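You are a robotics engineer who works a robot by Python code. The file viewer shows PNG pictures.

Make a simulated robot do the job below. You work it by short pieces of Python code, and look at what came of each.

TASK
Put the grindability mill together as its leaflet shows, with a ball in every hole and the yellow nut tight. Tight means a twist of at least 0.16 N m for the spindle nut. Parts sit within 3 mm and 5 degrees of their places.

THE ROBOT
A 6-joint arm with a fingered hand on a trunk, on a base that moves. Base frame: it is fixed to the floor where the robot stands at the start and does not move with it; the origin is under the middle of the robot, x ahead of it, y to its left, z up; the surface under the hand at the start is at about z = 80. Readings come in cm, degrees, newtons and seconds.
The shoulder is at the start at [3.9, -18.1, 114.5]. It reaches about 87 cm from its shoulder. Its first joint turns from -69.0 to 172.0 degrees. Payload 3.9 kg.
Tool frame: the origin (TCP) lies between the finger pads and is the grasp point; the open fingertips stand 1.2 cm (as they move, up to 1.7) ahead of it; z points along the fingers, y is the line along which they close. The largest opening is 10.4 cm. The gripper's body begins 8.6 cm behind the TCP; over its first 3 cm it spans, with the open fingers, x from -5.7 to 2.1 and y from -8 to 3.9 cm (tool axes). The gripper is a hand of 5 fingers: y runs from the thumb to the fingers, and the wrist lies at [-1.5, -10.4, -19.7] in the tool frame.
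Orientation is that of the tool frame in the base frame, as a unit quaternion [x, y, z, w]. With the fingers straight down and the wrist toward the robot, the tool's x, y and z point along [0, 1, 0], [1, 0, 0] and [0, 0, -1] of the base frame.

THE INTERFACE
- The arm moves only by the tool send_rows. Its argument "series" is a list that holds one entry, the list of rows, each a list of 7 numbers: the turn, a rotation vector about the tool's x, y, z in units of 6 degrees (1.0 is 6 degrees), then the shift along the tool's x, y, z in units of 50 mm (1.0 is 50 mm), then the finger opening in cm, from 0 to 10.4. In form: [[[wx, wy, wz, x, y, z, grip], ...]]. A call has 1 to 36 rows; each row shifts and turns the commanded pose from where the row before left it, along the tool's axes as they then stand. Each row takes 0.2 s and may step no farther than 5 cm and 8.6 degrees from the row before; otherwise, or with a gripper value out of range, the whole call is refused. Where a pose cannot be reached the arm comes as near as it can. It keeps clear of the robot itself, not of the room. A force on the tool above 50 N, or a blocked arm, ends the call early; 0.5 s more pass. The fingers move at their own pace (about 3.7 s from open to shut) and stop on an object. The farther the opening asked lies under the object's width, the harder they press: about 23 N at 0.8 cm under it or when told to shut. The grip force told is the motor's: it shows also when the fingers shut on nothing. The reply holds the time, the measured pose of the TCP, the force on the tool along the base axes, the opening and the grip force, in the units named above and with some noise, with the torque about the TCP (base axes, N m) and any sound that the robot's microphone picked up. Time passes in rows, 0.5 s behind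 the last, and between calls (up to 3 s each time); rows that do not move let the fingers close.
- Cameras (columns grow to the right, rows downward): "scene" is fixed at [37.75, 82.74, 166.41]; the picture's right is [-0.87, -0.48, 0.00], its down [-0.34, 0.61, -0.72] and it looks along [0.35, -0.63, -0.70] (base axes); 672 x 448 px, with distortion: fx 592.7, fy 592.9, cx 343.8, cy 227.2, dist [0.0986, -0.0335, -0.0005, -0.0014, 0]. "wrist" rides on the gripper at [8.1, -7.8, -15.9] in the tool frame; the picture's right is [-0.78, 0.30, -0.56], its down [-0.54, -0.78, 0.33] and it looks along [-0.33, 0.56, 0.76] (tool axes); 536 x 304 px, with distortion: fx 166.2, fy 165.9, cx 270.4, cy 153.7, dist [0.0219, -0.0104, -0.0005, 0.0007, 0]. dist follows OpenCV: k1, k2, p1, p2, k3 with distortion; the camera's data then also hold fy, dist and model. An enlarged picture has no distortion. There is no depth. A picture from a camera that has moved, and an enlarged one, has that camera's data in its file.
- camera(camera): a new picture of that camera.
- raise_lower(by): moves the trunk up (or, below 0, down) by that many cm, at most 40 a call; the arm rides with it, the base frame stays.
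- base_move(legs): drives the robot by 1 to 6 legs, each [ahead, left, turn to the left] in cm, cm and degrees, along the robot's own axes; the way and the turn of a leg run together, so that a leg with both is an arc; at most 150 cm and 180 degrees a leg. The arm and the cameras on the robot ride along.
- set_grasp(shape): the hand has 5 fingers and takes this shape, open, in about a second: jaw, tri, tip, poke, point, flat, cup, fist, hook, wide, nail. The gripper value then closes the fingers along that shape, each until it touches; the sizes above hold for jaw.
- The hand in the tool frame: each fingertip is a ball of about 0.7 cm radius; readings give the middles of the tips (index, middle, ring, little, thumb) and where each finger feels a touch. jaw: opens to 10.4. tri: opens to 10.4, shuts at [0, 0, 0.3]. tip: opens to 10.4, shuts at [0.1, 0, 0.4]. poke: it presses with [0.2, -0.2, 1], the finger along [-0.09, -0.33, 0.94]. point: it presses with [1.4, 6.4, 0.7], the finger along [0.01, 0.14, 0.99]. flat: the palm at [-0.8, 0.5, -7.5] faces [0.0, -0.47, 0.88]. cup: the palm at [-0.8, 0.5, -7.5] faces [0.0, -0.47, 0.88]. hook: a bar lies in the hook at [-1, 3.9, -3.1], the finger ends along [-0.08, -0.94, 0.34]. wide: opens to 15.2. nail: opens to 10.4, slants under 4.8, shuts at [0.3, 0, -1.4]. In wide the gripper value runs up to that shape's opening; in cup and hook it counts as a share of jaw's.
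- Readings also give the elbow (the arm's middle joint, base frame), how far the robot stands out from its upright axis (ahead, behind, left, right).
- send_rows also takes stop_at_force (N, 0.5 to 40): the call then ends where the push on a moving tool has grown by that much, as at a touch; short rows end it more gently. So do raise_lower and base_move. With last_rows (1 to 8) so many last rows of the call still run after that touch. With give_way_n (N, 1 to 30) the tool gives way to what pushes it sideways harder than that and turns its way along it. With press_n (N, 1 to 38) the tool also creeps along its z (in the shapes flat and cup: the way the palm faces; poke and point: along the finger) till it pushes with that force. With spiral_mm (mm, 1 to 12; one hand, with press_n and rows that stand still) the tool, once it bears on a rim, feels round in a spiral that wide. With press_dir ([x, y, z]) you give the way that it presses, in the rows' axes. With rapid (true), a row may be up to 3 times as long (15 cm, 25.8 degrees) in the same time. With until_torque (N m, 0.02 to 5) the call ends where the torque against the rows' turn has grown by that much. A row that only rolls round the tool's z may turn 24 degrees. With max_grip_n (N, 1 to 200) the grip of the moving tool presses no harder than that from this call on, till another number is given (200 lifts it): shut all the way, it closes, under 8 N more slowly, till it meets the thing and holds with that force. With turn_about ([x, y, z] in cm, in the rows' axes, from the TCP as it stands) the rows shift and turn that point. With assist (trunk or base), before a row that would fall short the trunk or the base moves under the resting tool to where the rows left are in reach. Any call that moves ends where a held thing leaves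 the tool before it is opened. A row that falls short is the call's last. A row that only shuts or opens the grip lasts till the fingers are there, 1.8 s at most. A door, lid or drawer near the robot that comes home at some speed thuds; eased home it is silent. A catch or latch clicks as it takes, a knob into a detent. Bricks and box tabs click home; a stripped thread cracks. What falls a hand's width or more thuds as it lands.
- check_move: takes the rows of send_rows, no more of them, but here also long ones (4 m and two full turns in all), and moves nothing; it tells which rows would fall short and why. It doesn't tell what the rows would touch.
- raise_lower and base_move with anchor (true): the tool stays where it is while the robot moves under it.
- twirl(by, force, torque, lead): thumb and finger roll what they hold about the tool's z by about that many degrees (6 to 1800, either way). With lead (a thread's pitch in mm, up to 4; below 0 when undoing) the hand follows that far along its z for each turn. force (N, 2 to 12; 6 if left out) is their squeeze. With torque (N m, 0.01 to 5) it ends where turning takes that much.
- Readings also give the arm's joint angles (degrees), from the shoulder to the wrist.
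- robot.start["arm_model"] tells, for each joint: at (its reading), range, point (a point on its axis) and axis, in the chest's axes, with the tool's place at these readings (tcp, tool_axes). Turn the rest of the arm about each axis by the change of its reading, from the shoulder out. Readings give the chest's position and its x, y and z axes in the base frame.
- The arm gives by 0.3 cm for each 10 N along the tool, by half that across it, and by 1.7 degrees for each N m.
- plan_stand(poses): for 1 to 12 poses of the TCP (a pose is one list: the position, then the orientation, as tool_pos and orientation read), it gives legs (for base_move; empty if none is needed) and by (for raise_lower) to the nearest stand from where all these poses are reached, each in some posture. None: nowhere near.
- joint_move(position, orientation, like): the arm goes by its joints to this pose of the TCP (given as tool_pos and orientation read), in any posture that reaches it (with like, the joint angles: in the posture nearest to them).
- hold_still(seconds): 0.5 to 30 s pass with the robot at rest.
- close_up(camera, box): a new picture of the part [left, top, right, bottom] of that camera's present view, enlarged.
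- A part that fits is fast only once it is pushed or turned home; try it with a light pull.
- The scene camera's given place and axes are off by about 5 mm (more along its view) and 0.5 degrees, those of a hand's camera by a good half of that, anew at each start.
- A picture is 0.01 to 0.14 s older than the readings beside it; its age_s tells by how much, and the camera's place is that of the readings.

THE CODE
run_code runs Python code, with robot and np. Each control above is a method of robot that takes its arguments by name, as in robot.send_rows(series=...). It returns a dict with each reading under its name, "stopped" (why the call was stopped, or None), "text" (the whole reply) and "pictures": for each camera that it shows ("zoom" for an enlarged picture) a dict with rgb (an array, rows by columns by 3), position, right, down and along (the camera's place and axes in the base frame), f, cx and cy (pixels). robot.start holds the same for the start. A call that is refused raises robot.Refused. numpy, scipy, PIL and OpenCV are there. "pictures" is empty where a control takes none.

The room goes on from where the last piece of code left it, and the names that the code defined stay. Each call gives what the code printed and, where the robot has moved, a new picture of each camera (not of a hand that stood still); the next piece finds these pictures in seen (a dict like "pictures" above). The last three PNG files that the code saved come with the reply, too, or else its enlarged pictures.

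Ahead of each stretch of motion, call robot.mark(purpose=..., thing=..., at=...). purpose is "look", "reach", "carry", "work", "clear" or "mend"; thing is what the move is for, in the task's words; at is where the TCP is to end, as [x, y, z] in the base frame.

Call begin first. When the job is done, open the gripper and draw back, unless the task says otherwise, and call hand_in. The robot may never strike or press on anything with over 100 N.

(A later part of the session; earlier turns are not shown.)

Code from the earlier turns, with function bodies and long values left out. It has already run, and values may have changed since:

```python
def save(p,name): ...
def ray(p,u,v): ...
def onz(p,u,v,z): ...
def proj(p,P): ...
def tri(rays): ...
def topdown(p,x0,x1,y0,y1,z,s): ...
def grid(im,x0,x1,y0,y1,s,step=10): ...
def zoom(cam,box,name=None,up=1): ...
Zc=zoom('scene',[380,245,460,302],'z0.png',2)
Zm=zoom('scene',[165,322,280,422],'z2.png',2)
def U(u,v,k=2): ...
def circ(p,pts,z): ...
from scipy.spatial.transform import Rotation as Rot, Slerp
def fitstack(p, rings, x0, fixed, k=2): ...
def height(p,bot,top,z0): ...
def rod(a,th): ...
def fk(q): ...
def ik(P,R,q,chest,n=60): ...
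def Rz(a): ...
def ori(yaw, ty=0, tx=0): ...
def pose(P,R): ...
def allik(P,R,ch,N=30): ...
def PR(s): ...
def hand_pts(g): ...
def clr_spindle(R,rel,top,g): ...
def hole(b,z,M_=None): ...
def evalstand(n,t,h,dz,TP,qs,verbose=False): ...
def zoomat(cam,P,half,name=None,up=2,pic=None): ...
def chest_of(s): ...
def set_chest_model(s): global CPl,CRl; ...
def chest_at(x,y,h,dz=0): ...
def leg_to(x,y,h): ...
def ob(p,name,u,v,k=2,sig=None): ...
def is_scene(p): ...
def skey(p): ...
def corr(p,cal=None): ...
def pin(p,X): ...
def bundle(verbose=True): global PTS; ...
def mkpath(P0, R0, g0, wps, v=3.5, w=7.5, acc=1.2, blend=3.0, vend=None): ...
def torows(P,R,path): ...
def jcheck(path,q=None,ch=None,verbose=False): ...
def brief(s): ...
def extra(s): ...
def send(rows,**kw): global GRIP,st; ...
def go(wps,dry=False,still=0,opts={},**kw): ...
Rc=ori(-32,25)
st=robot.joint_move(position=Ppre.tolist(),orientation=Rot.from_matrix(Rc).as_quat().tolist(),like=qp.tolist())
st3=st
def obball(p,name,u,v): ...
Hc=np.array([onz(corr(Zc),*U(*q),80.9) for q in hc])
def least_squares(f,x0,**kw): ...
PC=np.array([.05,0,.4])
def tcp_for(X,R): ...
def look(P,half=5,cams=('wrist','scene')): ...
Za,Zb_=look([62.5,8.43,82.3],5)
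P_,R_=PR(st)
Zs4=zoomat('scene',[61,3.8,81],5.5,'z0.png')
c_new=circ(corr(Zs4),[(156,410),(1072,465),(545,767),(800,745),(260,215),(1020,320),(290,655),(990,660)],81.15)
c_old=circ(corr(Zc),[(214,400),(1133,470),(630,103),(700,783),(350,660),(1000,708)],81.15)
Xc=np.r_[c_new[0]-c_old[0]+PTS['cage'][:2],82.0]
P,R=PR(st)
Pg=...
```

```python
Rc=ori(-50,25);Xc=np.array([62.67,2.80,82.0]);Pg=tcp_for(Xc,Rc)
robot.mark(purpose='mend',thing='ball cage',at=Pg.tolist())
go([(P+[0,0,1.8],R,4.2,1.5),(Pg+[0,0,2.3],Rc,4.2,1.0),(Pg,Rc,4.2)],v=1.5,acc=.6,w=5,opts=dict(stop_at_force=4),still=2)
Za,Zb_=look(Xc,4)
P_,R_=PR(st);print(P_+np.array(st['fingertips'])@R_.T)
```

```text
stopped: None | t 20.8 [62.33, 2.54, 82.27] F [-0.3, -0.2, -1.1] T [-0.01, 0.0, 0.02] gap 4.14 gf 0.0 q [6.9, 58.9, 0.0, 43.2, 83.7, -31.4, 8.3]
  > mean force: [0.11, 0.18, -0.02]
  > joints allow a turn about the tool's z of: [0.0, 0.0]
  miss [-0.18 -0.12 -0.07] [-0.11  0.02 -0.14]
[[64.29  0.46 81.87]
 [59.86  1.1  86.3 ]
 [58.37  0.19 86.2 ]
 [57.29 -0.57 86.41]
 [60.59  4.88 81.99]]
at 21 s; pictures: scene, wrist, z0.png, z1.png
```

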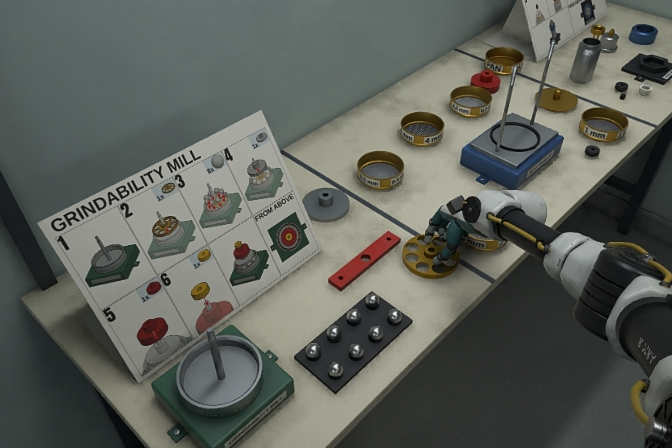

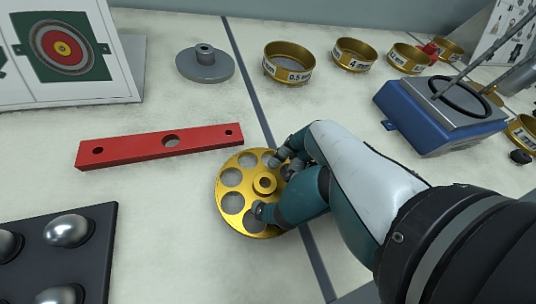

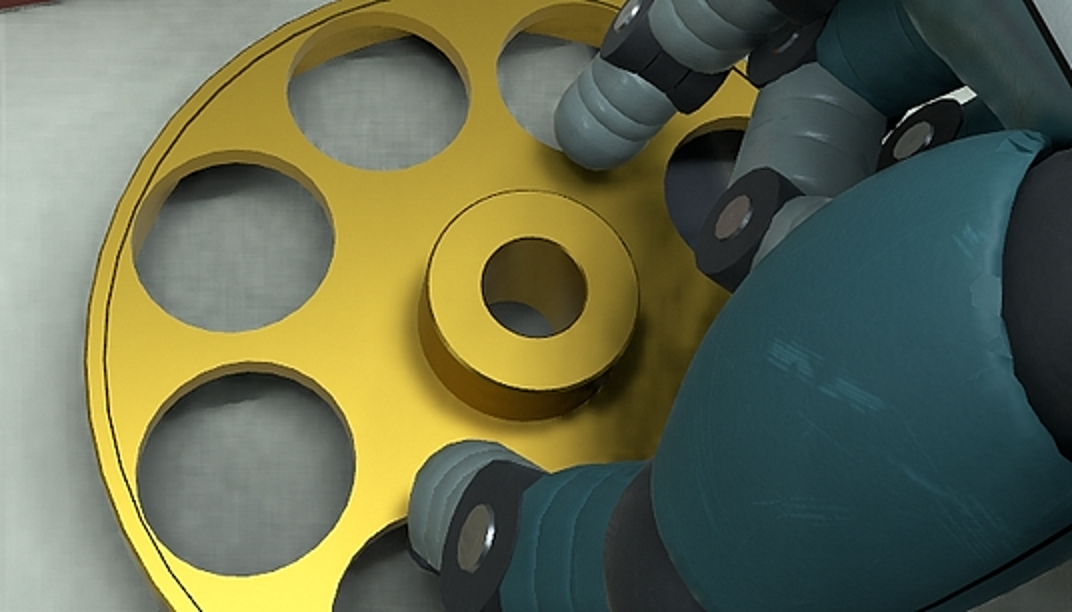

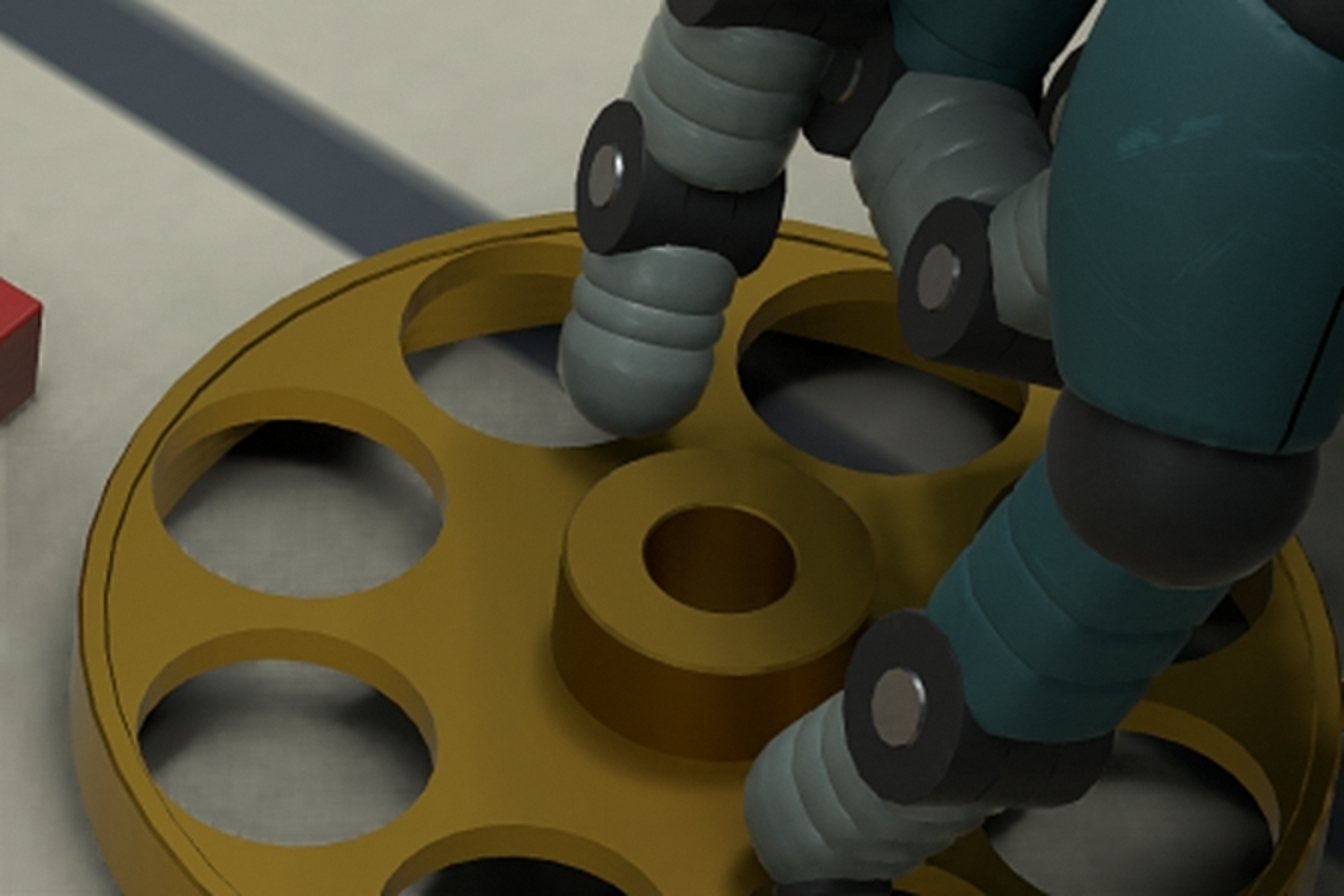

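```python
X,e=tri([ray(corr(Za),*U(534,287)),ray(corr(Zb_),*U(719,559))]);print(X,e)
Xi,e=tri([ray(corr(Za),*U(600,124)),ray(corr(Zb_),*U(637,363))]);print(Xi,e)
Xt,e=tri([ray(corr(Za),*U(462,515)),ray(corr(Zb_),*U(828,807))]);print(Xt,e)
Fl=ori(-50);print(Fl.T@(X-(Xi+Xt)/2),Fl.T@(X-(P_+R_@PC)))
print(onz(corr(Za),*U(534,287),82.27),onz(corr(Zb_),*U(719,559),82.27))
```

```text
[62.67  2.66 82.14] [np.float64(0.03784563388091753), np.float64(0.03784563388089576)]
[64.38  0.42 81.84] [np.float64(0.05035404188418657), np.float64(0.050354041884167214)]
[60.67  4.92 82.04] [np.float64(0.018879557590785696), np.float64(0.01887955759078517)]
[ 0.1  0.1 -0.2] [ 0.12  0.13 -0.21]
[62.67  2.7  82.27] [62.59  2.79 82.27]
at 21 s; pictures: none, as the robot has not moved
```

```python
def rel(d,g,n=1,rot=(0,0,0)):
    P,R=PR(st);return [[float(x) for x in np.r_[R.T@np.array(rot,float)/6/n,R.T@np.array(d,float)/5/n,g]]]*n
def stay(g,n=1): return [[0,0,0,0,0,0,float(g)]]*n
robot.mark(purpose='reach',thing='ball cage',at=Pg.tolist())
send(rel(Fl@[.1,.1,.05],3.4)+stay(1.8,3),max_grip_n=14);print(st['fingertips'])
Za,Zb_=look(Xc,4)
```

```text
stopped: None | t 22.5 [62.38, 2.56, 82.33] F [-1.4, 0.4, 1.6] T [0.1, 0.1, 0.04] gap 3.1 gf 13.5 q [7.2, 58.8, 0.0, 43.1, 83.3, -31.6, 8.4]
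  > mean force: [-0.86, -0.22, 0.96]
  > touch: [[0.04, 1.34, 0.32], -, -, -, [-0.51, -2.46, 1.12]]
  > joints allow a turn about the tool's z of: [0.0, 0.0]
[[0.1, 1.94, 0.23], [-0.96, -0.32, -5.73], [-2.49, -0.69, -6.47], [-3.71, -0.59, -6.94], [-0.09, -2.32, 0.38]]
at 22 s; pictures: scene, wrist, z0.png, z1.png
```

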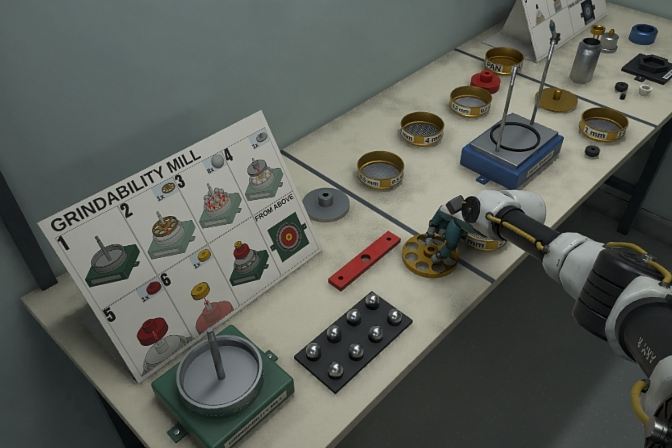

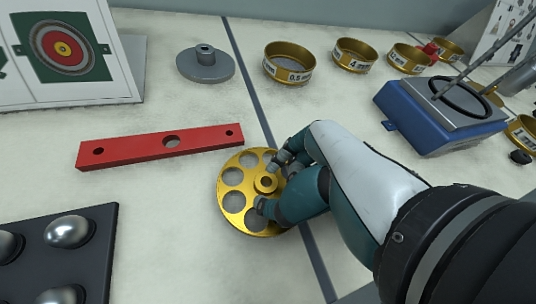

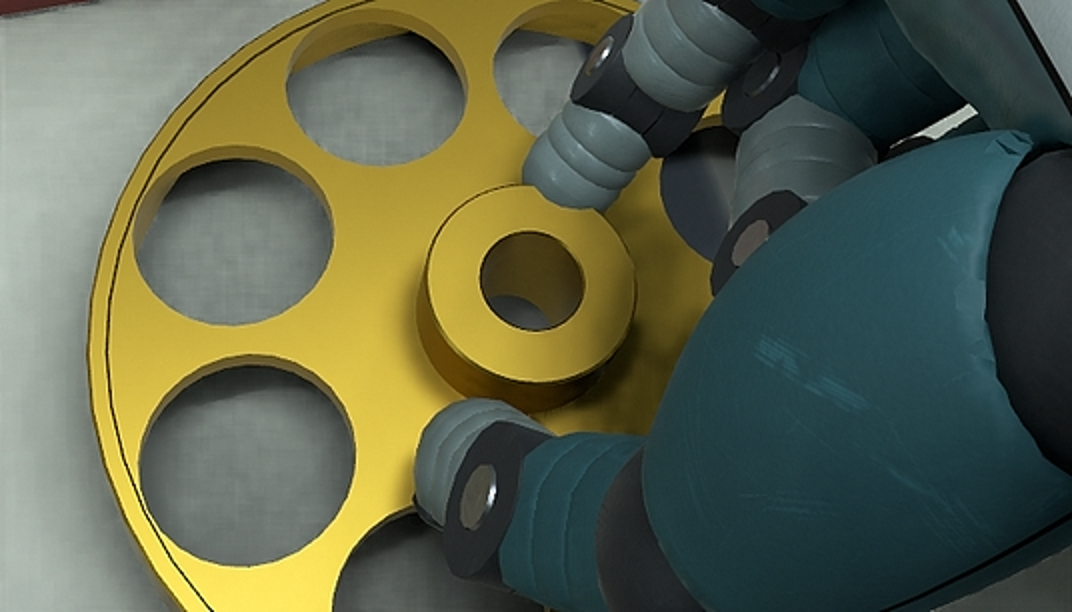

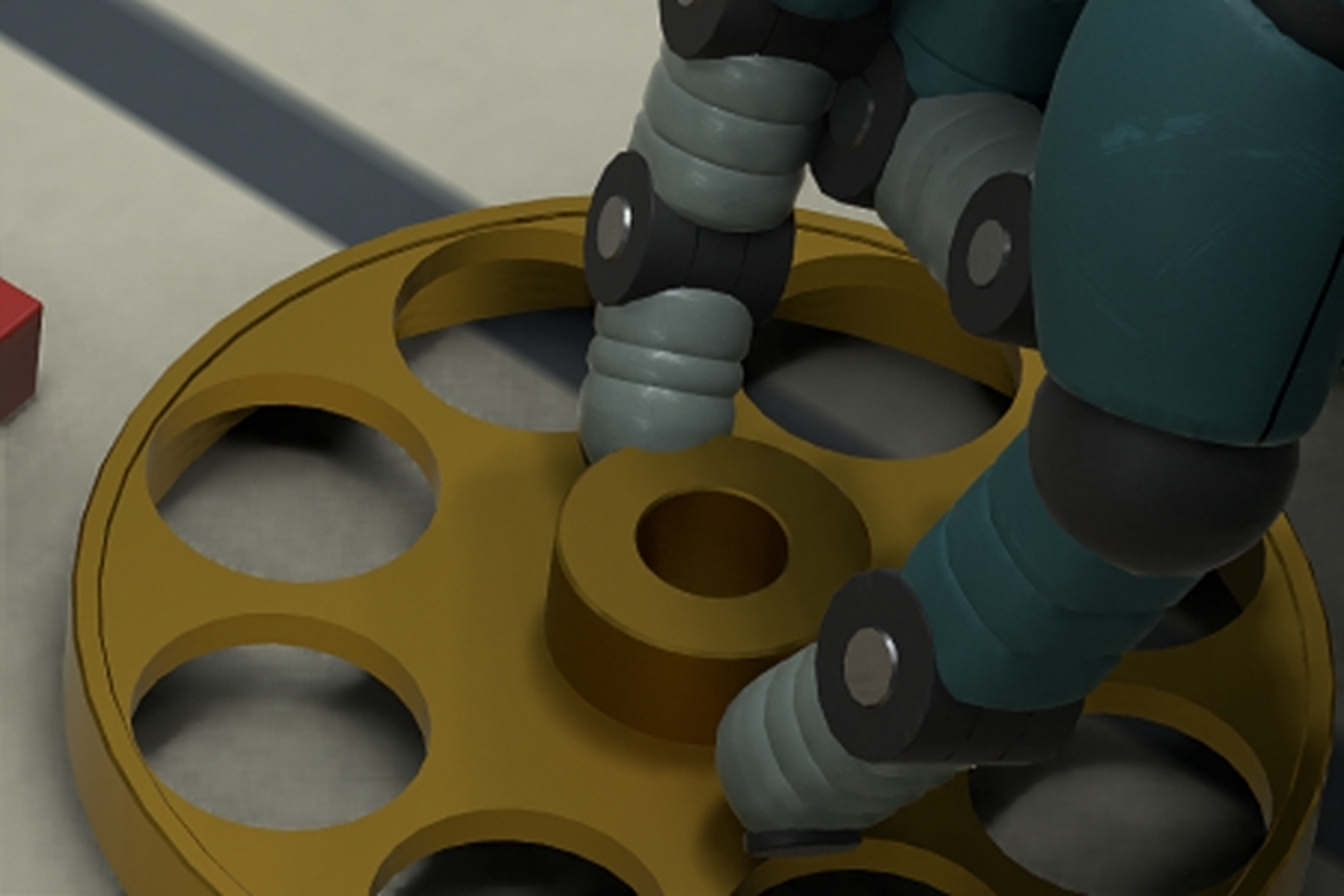

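```python
robot.mark(purpose='mend',thing='ball cage',at=Pg.tolist())
send(stay(3.5)+rel([0,0,0],3.5,2,rot=4*Fl[:,0])+stay(1.8,3));print(st['fingertips'])
Za,Zb_=look(Xc,4)
P_,R_=PR(st);print(P_+np.array(st['fingertips'])@R_.T)
```

```text
stopped: None | t 25.6 [62.63, 2.58, 82.48] F [1.4, 0.7, 5.1] T [-0.1, -0.09, 0.05] gap 2.42 gf 14.2 q [19.0, 57.2, 0.0, 31.8, 81.2, -39.2, 0.8]
  > mean force: [0.39, 0.64, 5.2]
  > touch: [[-0.17, 1.4, 0.53], -, -, -, [0.01, -1.39, 0.28]]
  > joints allow a turn about the tool's z of: [0.0, 0.0]
[[-0.04, 1.75, 0.25], [-0.89, -0.29, -5.44], [-2.41, -0.65, -6.29], [-3.57, -0.68, -6.88], [-0.01, -1.94, 0.3]]
[[63.79  1.3  82.12]
 [60.26  0.59 87.05]
 [58.71 -0.25 87.21]
 [57.69 -1.07 87.26]
 [61.46  4.15 82.33]]
at 26 s; pictures: scene, wrist, z0.png, z1.png
```

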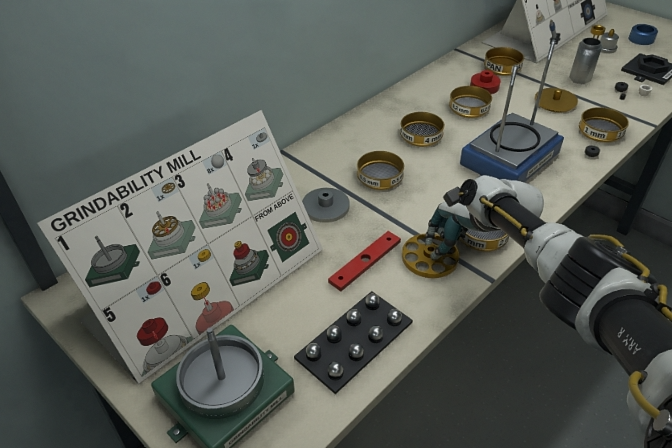

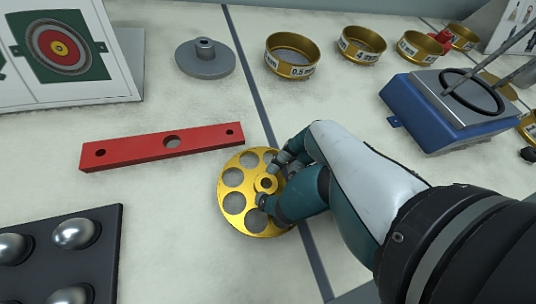

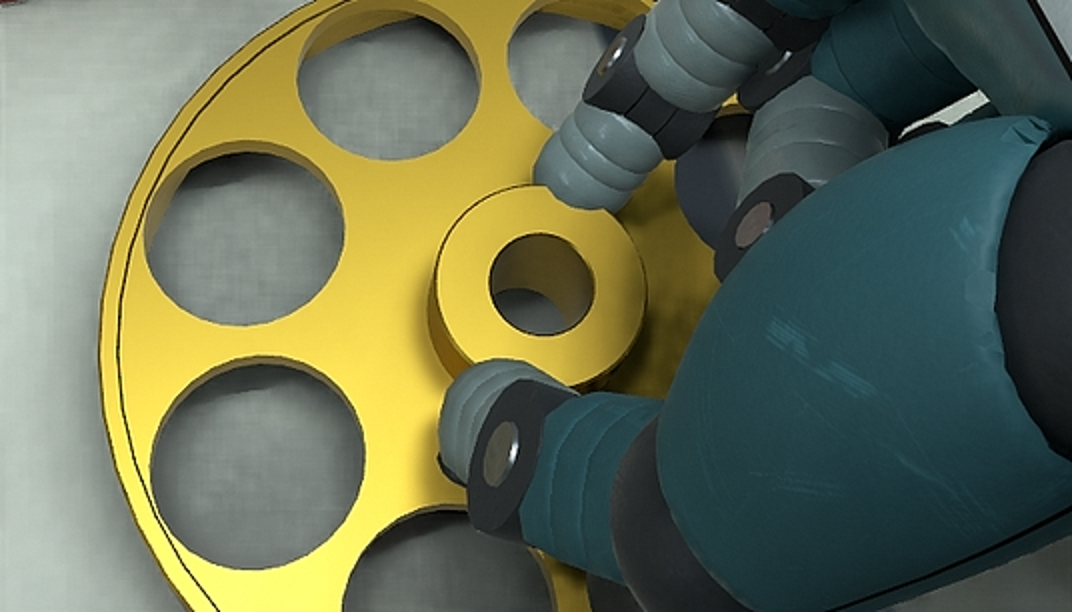

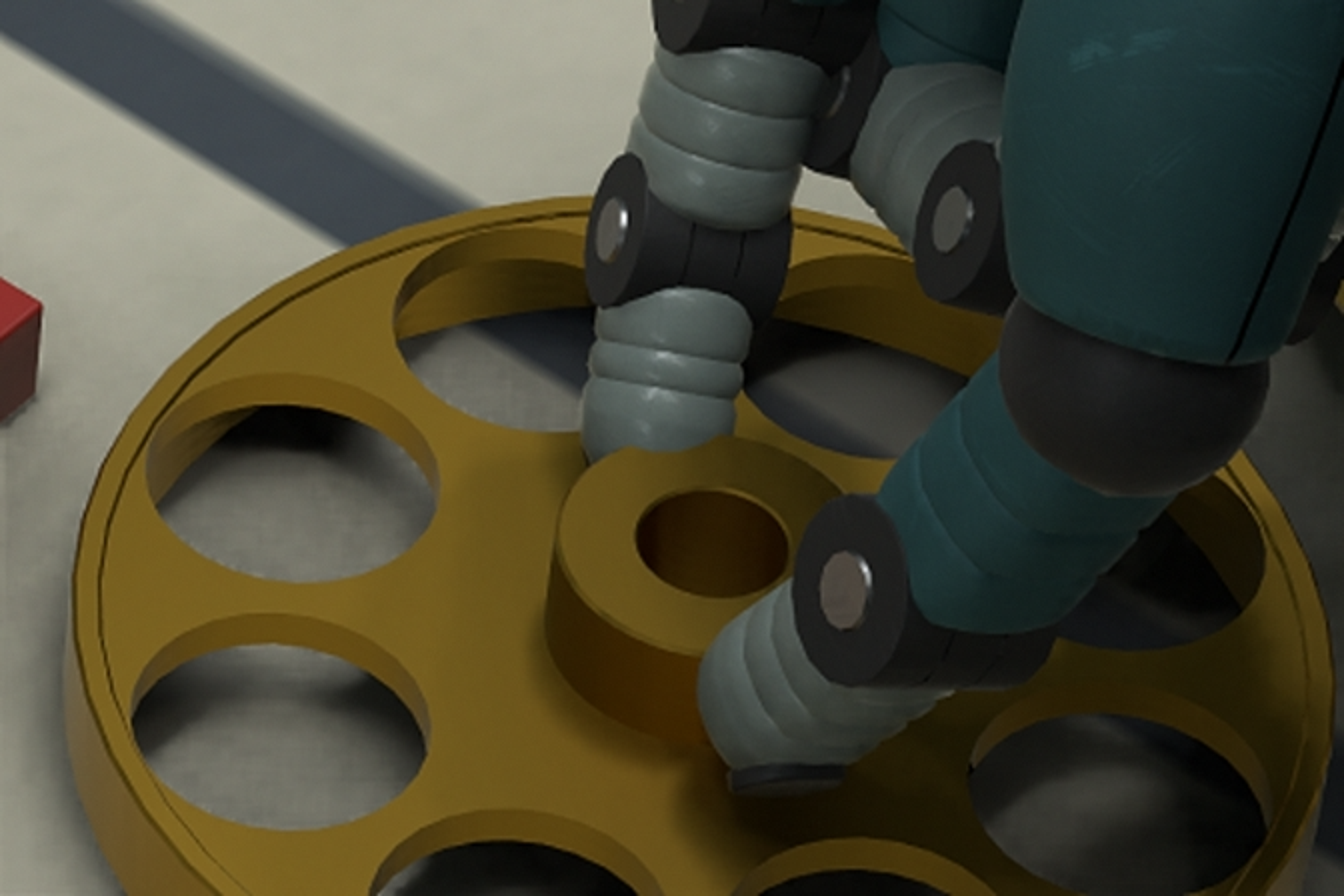

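```python
Pgr,Rgr=PR(st)
cage_top_tool=Rgr.T@(onz(corr(Za),*U(542,284),82.33)-Pgr);cage_R_tool=Rgr.T;print(cage_top_tool)
Zc_ref=Za
robot.mark(purpose='carry',thing='ball cage',at=[79.9,46.6,86.5])
go([(Pgr+[0,0,1.5],Rgr,1.8,1),(Pgr+[0.5,2,6],Rz(2)@Rgr,1.8)],v=1.3,acc=.4,still=2);print(st['fingertips'])
Za,Zb_=look(PR(st)[0],6)
print((proj(corr(Za),PR(st)[0]+PR(st)[1]@cage_top_tool)+.5)*2-.5)
```

```text
[-0.04  0.01  0.15]
stopped: None | t 27.9 [63.05, 4.74, 88.24] F [0.4, -0.4, -3.1] T [-0.02, -0.02, -0.02] gap 2.26 gf 13.5 q [-9.5, 70.2, 0.0, 62.0, 84.7, -32.1, 28.9]
  > mean force: [0.06, 0.37, -2.68]
  > touch: [[-0.09, 1.43, 0.37], -, -, -, [-0.04, -1.27, 0.31]]
  > joints allow a turn about the tool's z of: [70.0, 0.0]
  miss [-0.08  0.16 -0.24] [ 0.39  0.32 -0.25]
[[-0.01, 1.98, 0.39], [-0.75, -0.19, -5.91], [-2.49, -0.37, -6.51], [-3.67, -0.5, -6.98], [0.01, -1.74, 0.3]]
[[526.69 303.6 ]]
at 28 s; pictures: scene, wrist, z0.png, z1.png
```

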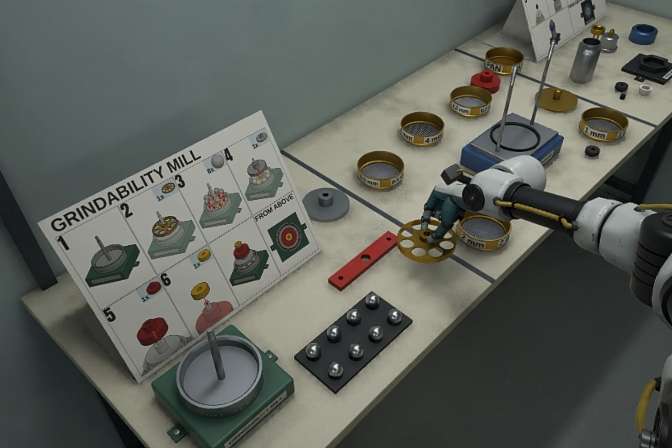

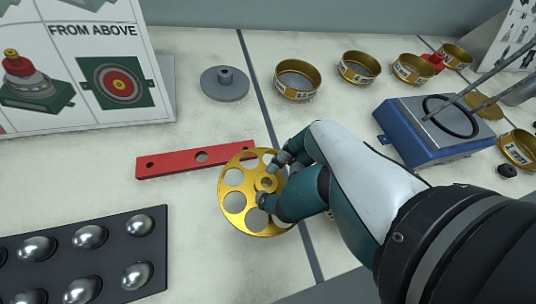

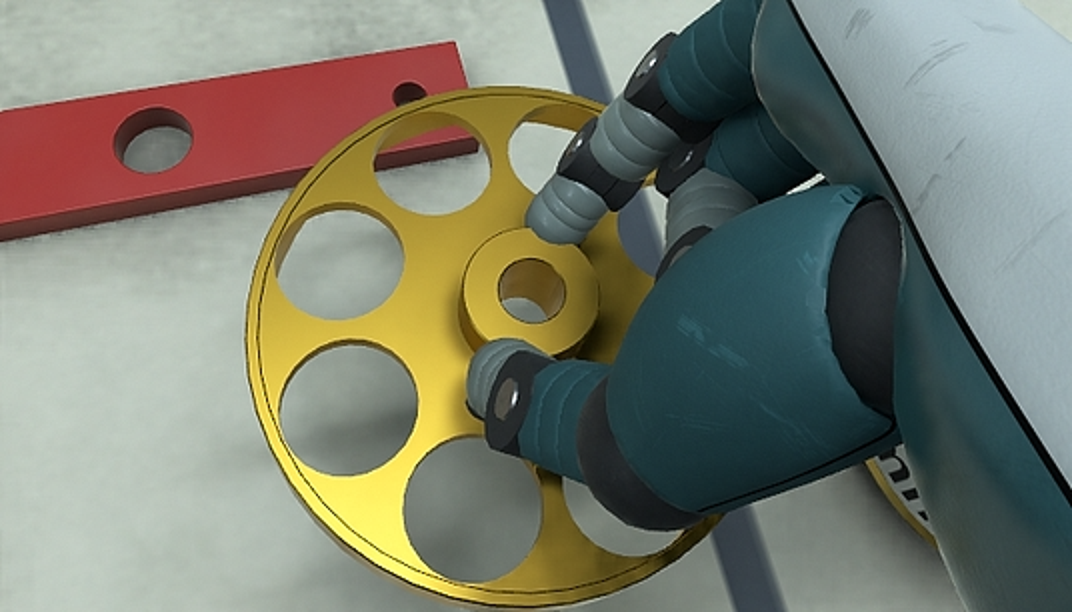

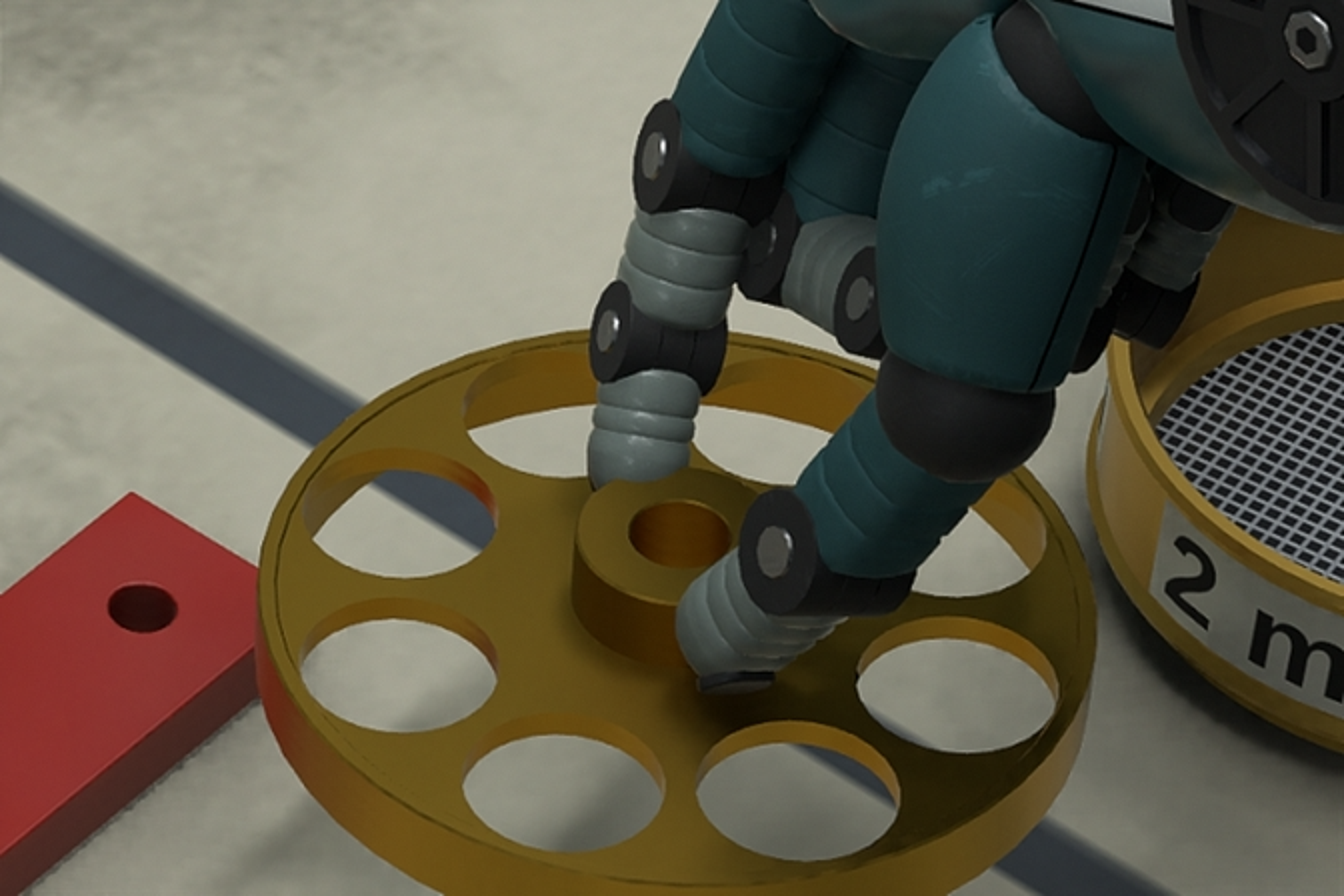

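```python
HA=np.degrees(np.arctan2(*(Hc[:,:2]-Hc[:,:2].mean(0)).T[::-1]));HA=np.round((HA-43.6)/45)*45;print(HA)
def hpt(i): return np.array([4*np.cos(np.radians(HA[i])),4*np.sin(np.radians(HA[i])),-1.13])
def fitpose(obs,X0,R0):
    def res(v):
        R=Rot.from_rotvec(np.radians(v[3:])).as_matrix()@R0;out=[]
        for p,m,uv in obs:
            u,z=pin(corr(p),v[:3]+R@m+(v[6:9]*0 if False else 0));out.append((u-U(*uv))*z/p['f'])
        return np.concatenate(out)
    s=least_squares(res,np.r_[X0,0,0,0]);return s.x[:3],Rot.from_rotvec(np.radians(s.x[3:])).as_matrix()@R0,s.x[3:],np.abs(s.fun).max()
ow=[(Za,np.zeros(3),(531,290))]+[(Za,hpt(i),q) for i,q in {7:(432,162),6:(339,261),5:(348,407),4:(472,508)}.items()]
os_=[(Zb_,np.zeros(3),(680,534))]+[(Zb_,hpt(i),q) for i,q in {7:(400,513),6:(398,665),5:(563,786),4:(799,790),3:(957,684)}.items()]
P,R=PR(st)
for o in (ow,os_,ow+os_):
    X,Rk,rv,e=fitpose(o,P,Rz(43.6));print(X,rv,e,R.T@(X-P))
cage_top_tool=R.T@(X-P);cage_R_tool=R.T@Rk
Rpl=Rz(75.7)@cage_R_tool.T;print(Rpl,Rpl[2])
SP=PTS['sp'].copy()
Pov=SP+[0,0,2.4+1.2]-Rpl@cage_top_tool
wp=[([68,20,91],Rz(-8)@Rpl,1.8,8),([75,36,102],Rpl,1.8,5),(Pov,Rpl,1.8)]
go(wp,dry=2,v=3,acc=.6,w=5)
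```

```text
[ -90. -135. -180.  135.   90.   45.    0.  -45.]
[63.28  4.55 88.06] [0.68 3.48 2.74] 0.017005846836780168 [-0.03  0.31  0.16]
[63.21  4.89 88.21] [0.83 2.57 2.94] 0.027176509745180107 [0.19 0.   0.12]
[63.32  4.52 87.84] [0.56 2.46 2.94] 0.0408029052504866 [-0.11  0.38  0.37]
[[ 0.31  0.94  0.11]
 [ 0.84 -0.33  0.43]
 [ 0.44 -0.04 -0.9 ]] [ 0.44 -0.04 -0.9 ]
[63.18  5.13 88.31] [ -8.  69.   0.  61.  84. -33.  28.] 0.0 [ 27.43  25.06 116.93]
[63.48  6.07 88.48] [-10.  70.   0.  64.  84. -32.  29.] 0.0 [ 27.11  24.87 117.34]
[63.97  7.56 88.75] [-12.  71.   0.  67.  85. -31.  30.] 0.0 [ 26.73  24.59 117.98]
[64.63  9.61 89.12] [-15.  73.   0.  71.  85. -29.  32.] 0.0 [ 26.42  24.29 118.79]
[65.47 12.21 89.59] [-18.  74.   0.  76.  85. -27.  33.] 0.0 [ 26.25  24.02 119.6 ]
[66.38 14.98 90.11] [-19.  75.   0.  80.  84. -27.  34.] 0.0 [ 26.22  23.88 120.08]
[67.31 17.67 90.86] [-20.  76.   0.  84.  81. -27.  36.] 0.0 [ 26.28  23.79 120.4 ]
[68.27 20.27 91.88] [-19.  76.   0.  88.  78. -28.  39.] 0.01 [ 26.4   23.76 120.57]
[69.26 22.76 93.12] [-18.  76.   0.  92.  74. -30.  43.] 0.01 [ 26.56  23.81 120.44]
[70.25 25.14 94.56] [-15.  75.   0.  95.  70. -34.  46.] 0.01 [ 26.79  23.99 119.86]
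[71.26 27.44 96.12] [-11.  72.   0.  98.  66. -39.  48.] 0.02 [ 27.16  24.39 118.68]
[72.26 29.73 97.69] [ -6.  69.   0. 101.  63. -46.  48.] 0.01 [ 27.84  25.14 116.85]
[73.26 32.02 99.26] [  0.  64.   0. 103.  60. -53.  48.] 0.01 [ 28.97  26.28 114.69]
[ 74.3   34.42 100.62] [  6.  59.   0. 105.  56. -61.  47.] 0.0 [ 30.63  27.99 112.19]
[ 75.43  37.02 101.41] [ 12.  51.   0. 105.  51. -68.  46.] 0.0 [ 32.75  30.52 109.43]
[ 76.59  39.73 101.6 ] [ 16.  44.   0. 106.  45. -74.  44.] 0.0 [ 34.97  33.69 106.91]
[ 77.65  42.22 101.39] [ 20.  37.   0. 105.  40. -79.  43.] 0.0 [ 36.85  36.92 105.03]
[ 78.48  44.17 101.19] [ 22.  32.   0. 104.  35. -81.  41.] 0.0 [ 38.2   39.51 103.94]
[ 79.08  45.57 101.05] [ 23.  28.   0. 104.  32. -82.  40.] 0.0 [ 39.11  41.38 103.34]
[ 79.45  46.44 100.97] [ 24.  26.   0. 103.  30. -83.  40.] 0.0 [ 39.64  42.52 103.05]
[ 79.59  46.76 100.94] [ 25.  25.   0. 103.  29. -83.  40.] 0.0 [ 39.83  42.94 102.95]
{'n': 21, 'err': 0.02, 'dq': 8, 'margin': 32, 'elz': 103, 'q6': 27, 'q': array([ 25.,  25.,   0., 103.,  29., -83.,  40.])}
every row is in reach
fingertips at the last pose, as now bent (base frame): [[81.3, 46.3, 100.3], [78.4, 43.6, 105.7], [77.6, 42.0, 105.6], [77.1, 40.8, 105.4], [77.8, 47.5, 100.5]]
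at 28 s; pictures: scene, wrist
```

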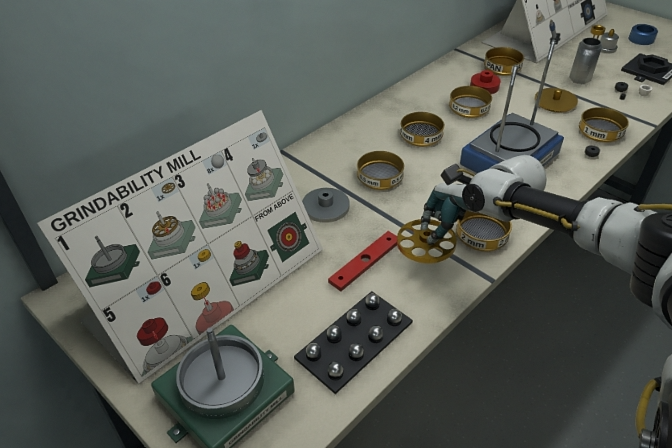

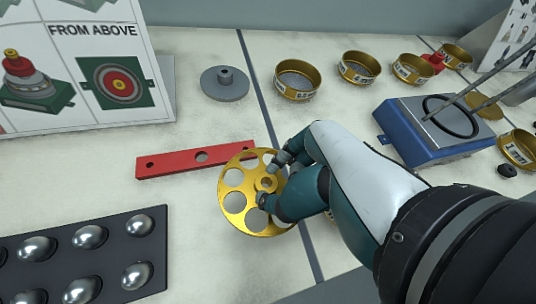

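```python
go([([68,20,91],Rz(-8)@Rpl,1.8,8),([74.5,35,101.2],Rpl,1.8,4),([76.8,40,101.2],Rpl,1.8)],v=3,acc=.6,w=5,still=3);print(st['fingertips'])
P,R=PR(st)
Zw5=zoomat('wrist',[79,46.5,93],8,'z0.png');Zw5c=zoomat('wrist',P,6,'z1.png');Zs5=zoomat('scene',P+[0,2,-2],7,'z2.png')
```

```text
stopped: None | t 32.9 [76.83, 39.98, 101.1] F [0.4, -0.4, -3.5] T [-0.02, -0.01, 0.02] gap 2.38 gf 13.8 q [15.9, 43.4, 0.0, 106.1, 44.6, -74.2, 44.5]
  > mean force: [0.04, 0.01, -3.06]
  > touch: [[0.15, 1.36, 0.39], -, -, -, [0.12, -1.39, 0.33]]
  > joints allow a turn about the tool's z of: [60.0, -110.0]
  miss [ 0.03 -0.02 -0.1 ] [-0.35  0.01  0.  ]
[[0.1, 1.78, 0.33], [-0.75, -0.19, -5.91], [-2.49, -0.37, -6.51], [-3.67, -0.5, -6.98], [0.01, -1.74, 0.3]]
at 33 s; pictures: scene, wrist, z0.png, z1.png, z2.png
```

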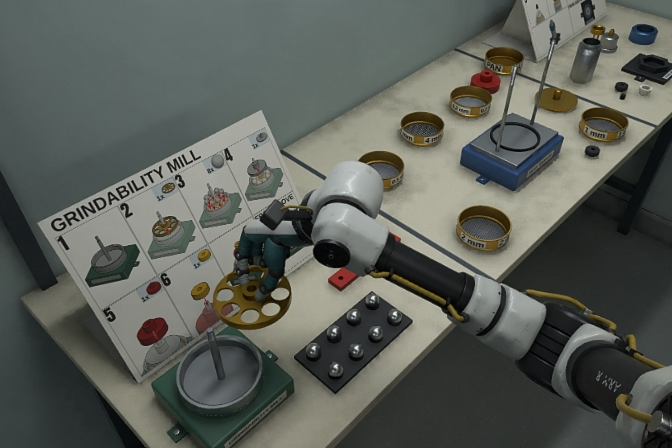

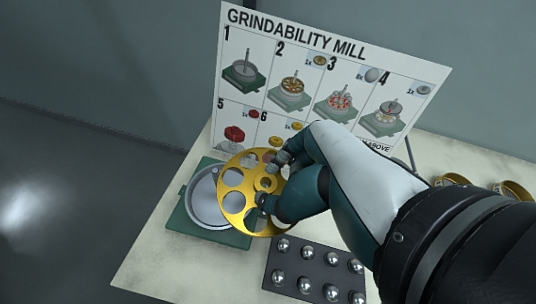

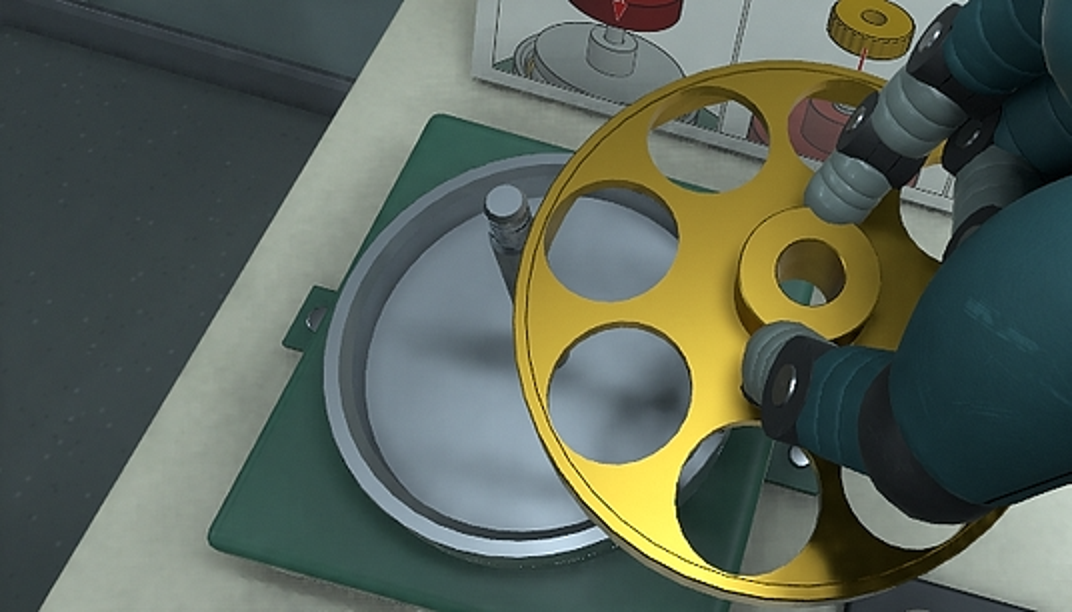

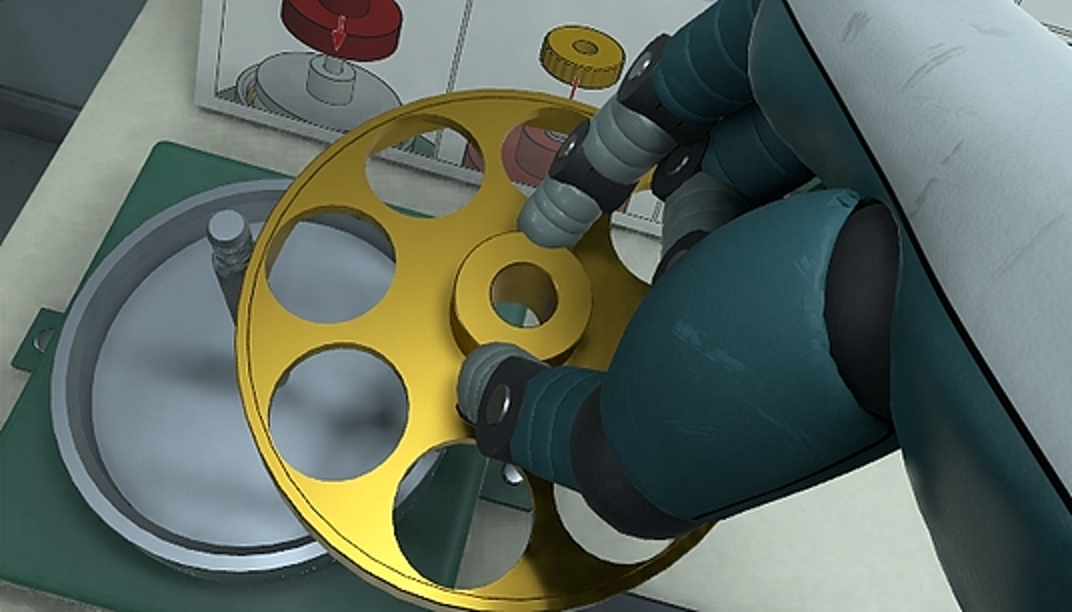

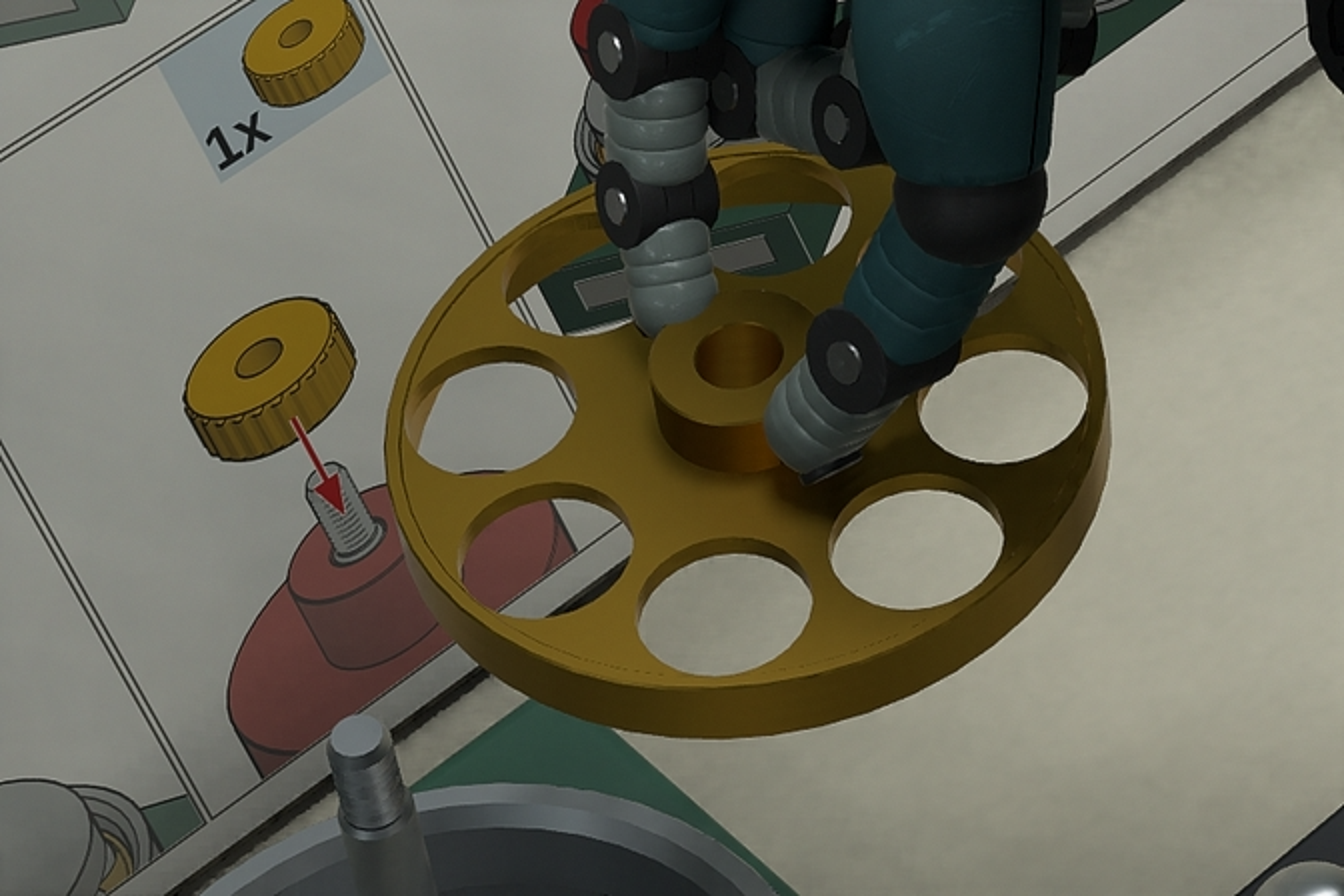

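```python
ob(Zw5,'sp',506,200);ob(Zw5,'boltR',799,456)
wq={7:(709,139),6:(612,241),5:(620,393),4:(749,497)};sq={7:(492,410),6:(547,551),5:(725,607),4:(916,542),3:(1003,399)}
ob(Zw5,'c5',811,272);ob(Zs5,'c5',738,355)
for i in wq: ob(Zw5,f'c5h{i}',*wq[i]);ob(Zs5,f'c5h{i}',*sq[i])
bundle()
ow=[(Zw5,np.zeros(3),(811,272))]+[(Zw5,hpt(i),q) for i,q in wq.items()]
os_=[(Zs5,np.zeros(3),(738,355))]+[(Zs5,hpt(i),q) for i,q in sq.items()]
for o in (ow,os_,ow+os_):
    X,Rk,rv,e=fitpose(o,P,Rz(75.7));print(X,rv,e,R.T@(X-P))
print(R.T@(Zw5['position']-P))
millr=[('Ro','zr',[(262,490),(1024,400),(700,119),(590,772),(350,683),(900,650)]),('Ri','zf',[(720,217),(326,545),(400,350),(900,280)]),('Ri','zi',[(710,162),(308,490),(982,400),(600,739)]),('rs','zf',[(660,521),(696,490),(630,506)]),(None,'zt',[(552,73)]),('rs','zs',[(573,176),(607,145),(538,156)]),('Ro','zb',[(600,833),(340,715),(1030,530)])]
print('mill',fitstack(corr(Zm),millr,dict(x=79,y=47,Ro=6.5,Ri=5.7,zr=86,zi=86,rs=.6,zf=84,zs=93,zb=84),dict(zt=PTS['sp'][2])))
```

```text
rms 0.4658840943910303 max 2.7981114426411535 
s [-0.17 -0.08  0.1   0.55 -0.05  0.25] [0.15 0.15 0.14 0.09 0.09 0.08] 
w [ 0.09  0.14  0.1  -0.06  0.26  0.07] [0.07 0.05 0.11 0.09 0.1  0.07]
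[ 38.41 -19.84 139.22] [-0.01  0.01  0.    0.   -0.05 -0.01]
[ 41.07 -19.75 122.44] [-0.01  0.02  0.01 -0.07  0.   -0.04]
[ 41.08 -19.72 122.48] [-0.02 -0.03  0.01  0.03 -0.02  0.  ]
[ 58.71  17.39 105.55] [-0.01 -0.01 -0.02  0.06  0.01  0.03]
[ 61.24  57.45 139.35] [ 0.04 -0.04 -0.01 -0.01  0.03  0.07]
[ 70.15  42.53 119.13] [ 0.02  0.05  0.01 -0.01  0.05 -0.05]
b0 [65.94 35.43 81.94] [0.07 0.08 0.13]
b1 [64.64 30.65 82.04] [0.07 0.08 0.12]
b2 [63.35 25.78 81.99] [0.07 0.08 0.12]
b3 [62.05 20.88 81.94] [0.07 0.09 0.12]
b4 [70.99 34.08 81.95] [0.07 0.08 0.13]
b5 [69.71 29.21 81.89] [0.07 0.08 0.13]
b6 [68.41 24.39 81.9 ] [0.07 0.08 0.12]
b7 [67.12 19.55 81.92] [0.07 0.09 0.12]
bar0 [73.48  9.9  81.05] [0.07 0.09 0.12]
bar1 [75.23 16.91 81.07] [0.07 0.09 0.13]
bar2 [71.74  2.9  81.05] [0.07 0.09 0.12]
boltL [82.37 55.61 80.61] [0.14 0.09 0.27]
boltR [77.56 37.8  80.67] [0.08 0.08 0.14]
boltS [ 61.74 -25.29  80.66] [0.09 0.15 0.16]
c5 [ 77.06  39.96 100.64] [0.09 0.09 0.15]
c5h4 [73.13 41.01 99.53] [0.07 0.08 0.14]
c5h5 [74.97 43.46 99.55] [0.07 0.08 0.13]
c5h6 [78.02 43.87 99.52] [0.08 0.08 0.14]
c5h7 [80.48 42.01 99.51] [0.09 0.08 0.15]
cage [62.51  8.41 82.21] [0.06 0.09 0.11]
h2 [59.55  5.71 81.13] [0.07 0.13 0.16]
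h3 [58.45  8.56 81.11] [0.06 0.11 0.14]
h6 [65.38 11.16 81.06] [0.07 0.1  0.14]
red [ 75.13 -65.27  83.87] [0.14 0.53 0.3 ]
ring [88.79 -0.76 83.21] [0.08 0.1  0.13]
rod [ 60.71 -29.18 106.96] [0.08 0.12 0.11]
sp [80.12 46.6  96.69] [0.08 0.07 0.14]
vess [ 53.08 -81.12  90.78] [0.13 0.49 0.3 ]
[ 76.95  40.01 100.91] [-0.48  1.05 -0.49] 0.013598694626780504 [-0.02  0.11  0.19]
[ 76.9   40.11 100.85] [-0.08  0.12 -0.44] 0.028874451019719697 [0.02 0.03 0.29]
[ 77.    40.   100.68] [-0.08 -0.11 -0.35] 0.0392459664906199 [-0.12  0.17  0.41]
[  7.99  -7.8  -15.86]
mill ({'x': 80.12, 'y': 46.59, 'Ro': 6.5, 'Ri': 5.78, 'zr': 86.56, 'zi': 86.28, 'rs': 0.59, 'zf': 84.62, 'zs': 94.72, 'zb': 84.51}, 0.035)
at 33 s; pictures: none, as the robot has not moved
```

```python
SP=PTS['sp'].copy();M=SP[:2].copy()
P1=P+[3.09,6.62,0];P1[2]=P[2]-100.66+96.69+2.4+.5
go([(P1+[0,0,1],R,1.8,1),(P1,R,1.8)],v=2,acc=.6)
send(rel([0,0,-2.1],1.8,6)+stay(1.8,2),stop_at_force=2.5)
Za,Zb_=look(PR(st)[0],3.5)
```

```text
stopped: None | t 34.8 [79.84, 46.51, 99.98] F [-0.1, -0.5, -2.4] T [0.0, 0.01, 0.0] gap 2.38 gf 14.3 q [23.8, 25.2, 0.0, 102.5, 29.2, -81.8, 39.2]
  > touch: [[0.15, 1.37, 0.38], -, -, -, [0.15, -1.39, 0.28]]
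  > joints allow a turn about the tool's z of: [70.0, -120.0]
  miss [-0.08 -0.09 -0.05] [0. 0. 0.]
stopped: None | t 36.6 [79.71, 46.63, 97.96] F [-1.2, 0.2, -3.4] T [-0.03, -0.03, 0.03] gap 2.38 gf 14.2 q [22.1, 24.5, 0.0, 101.1, 28.6, -78.9, 38.3]
  > mean force: [0.37, 0.16, -2.85]
  > touch: [[0.14, 1.43, 0.48], -, -, -, [0.14, -1.32, 0.34]]
  > joints allow a turn about the tool's z of: [70.0, -110.0]
at 37 s; pictures: scene, wrist, z0.png, z1.png
```

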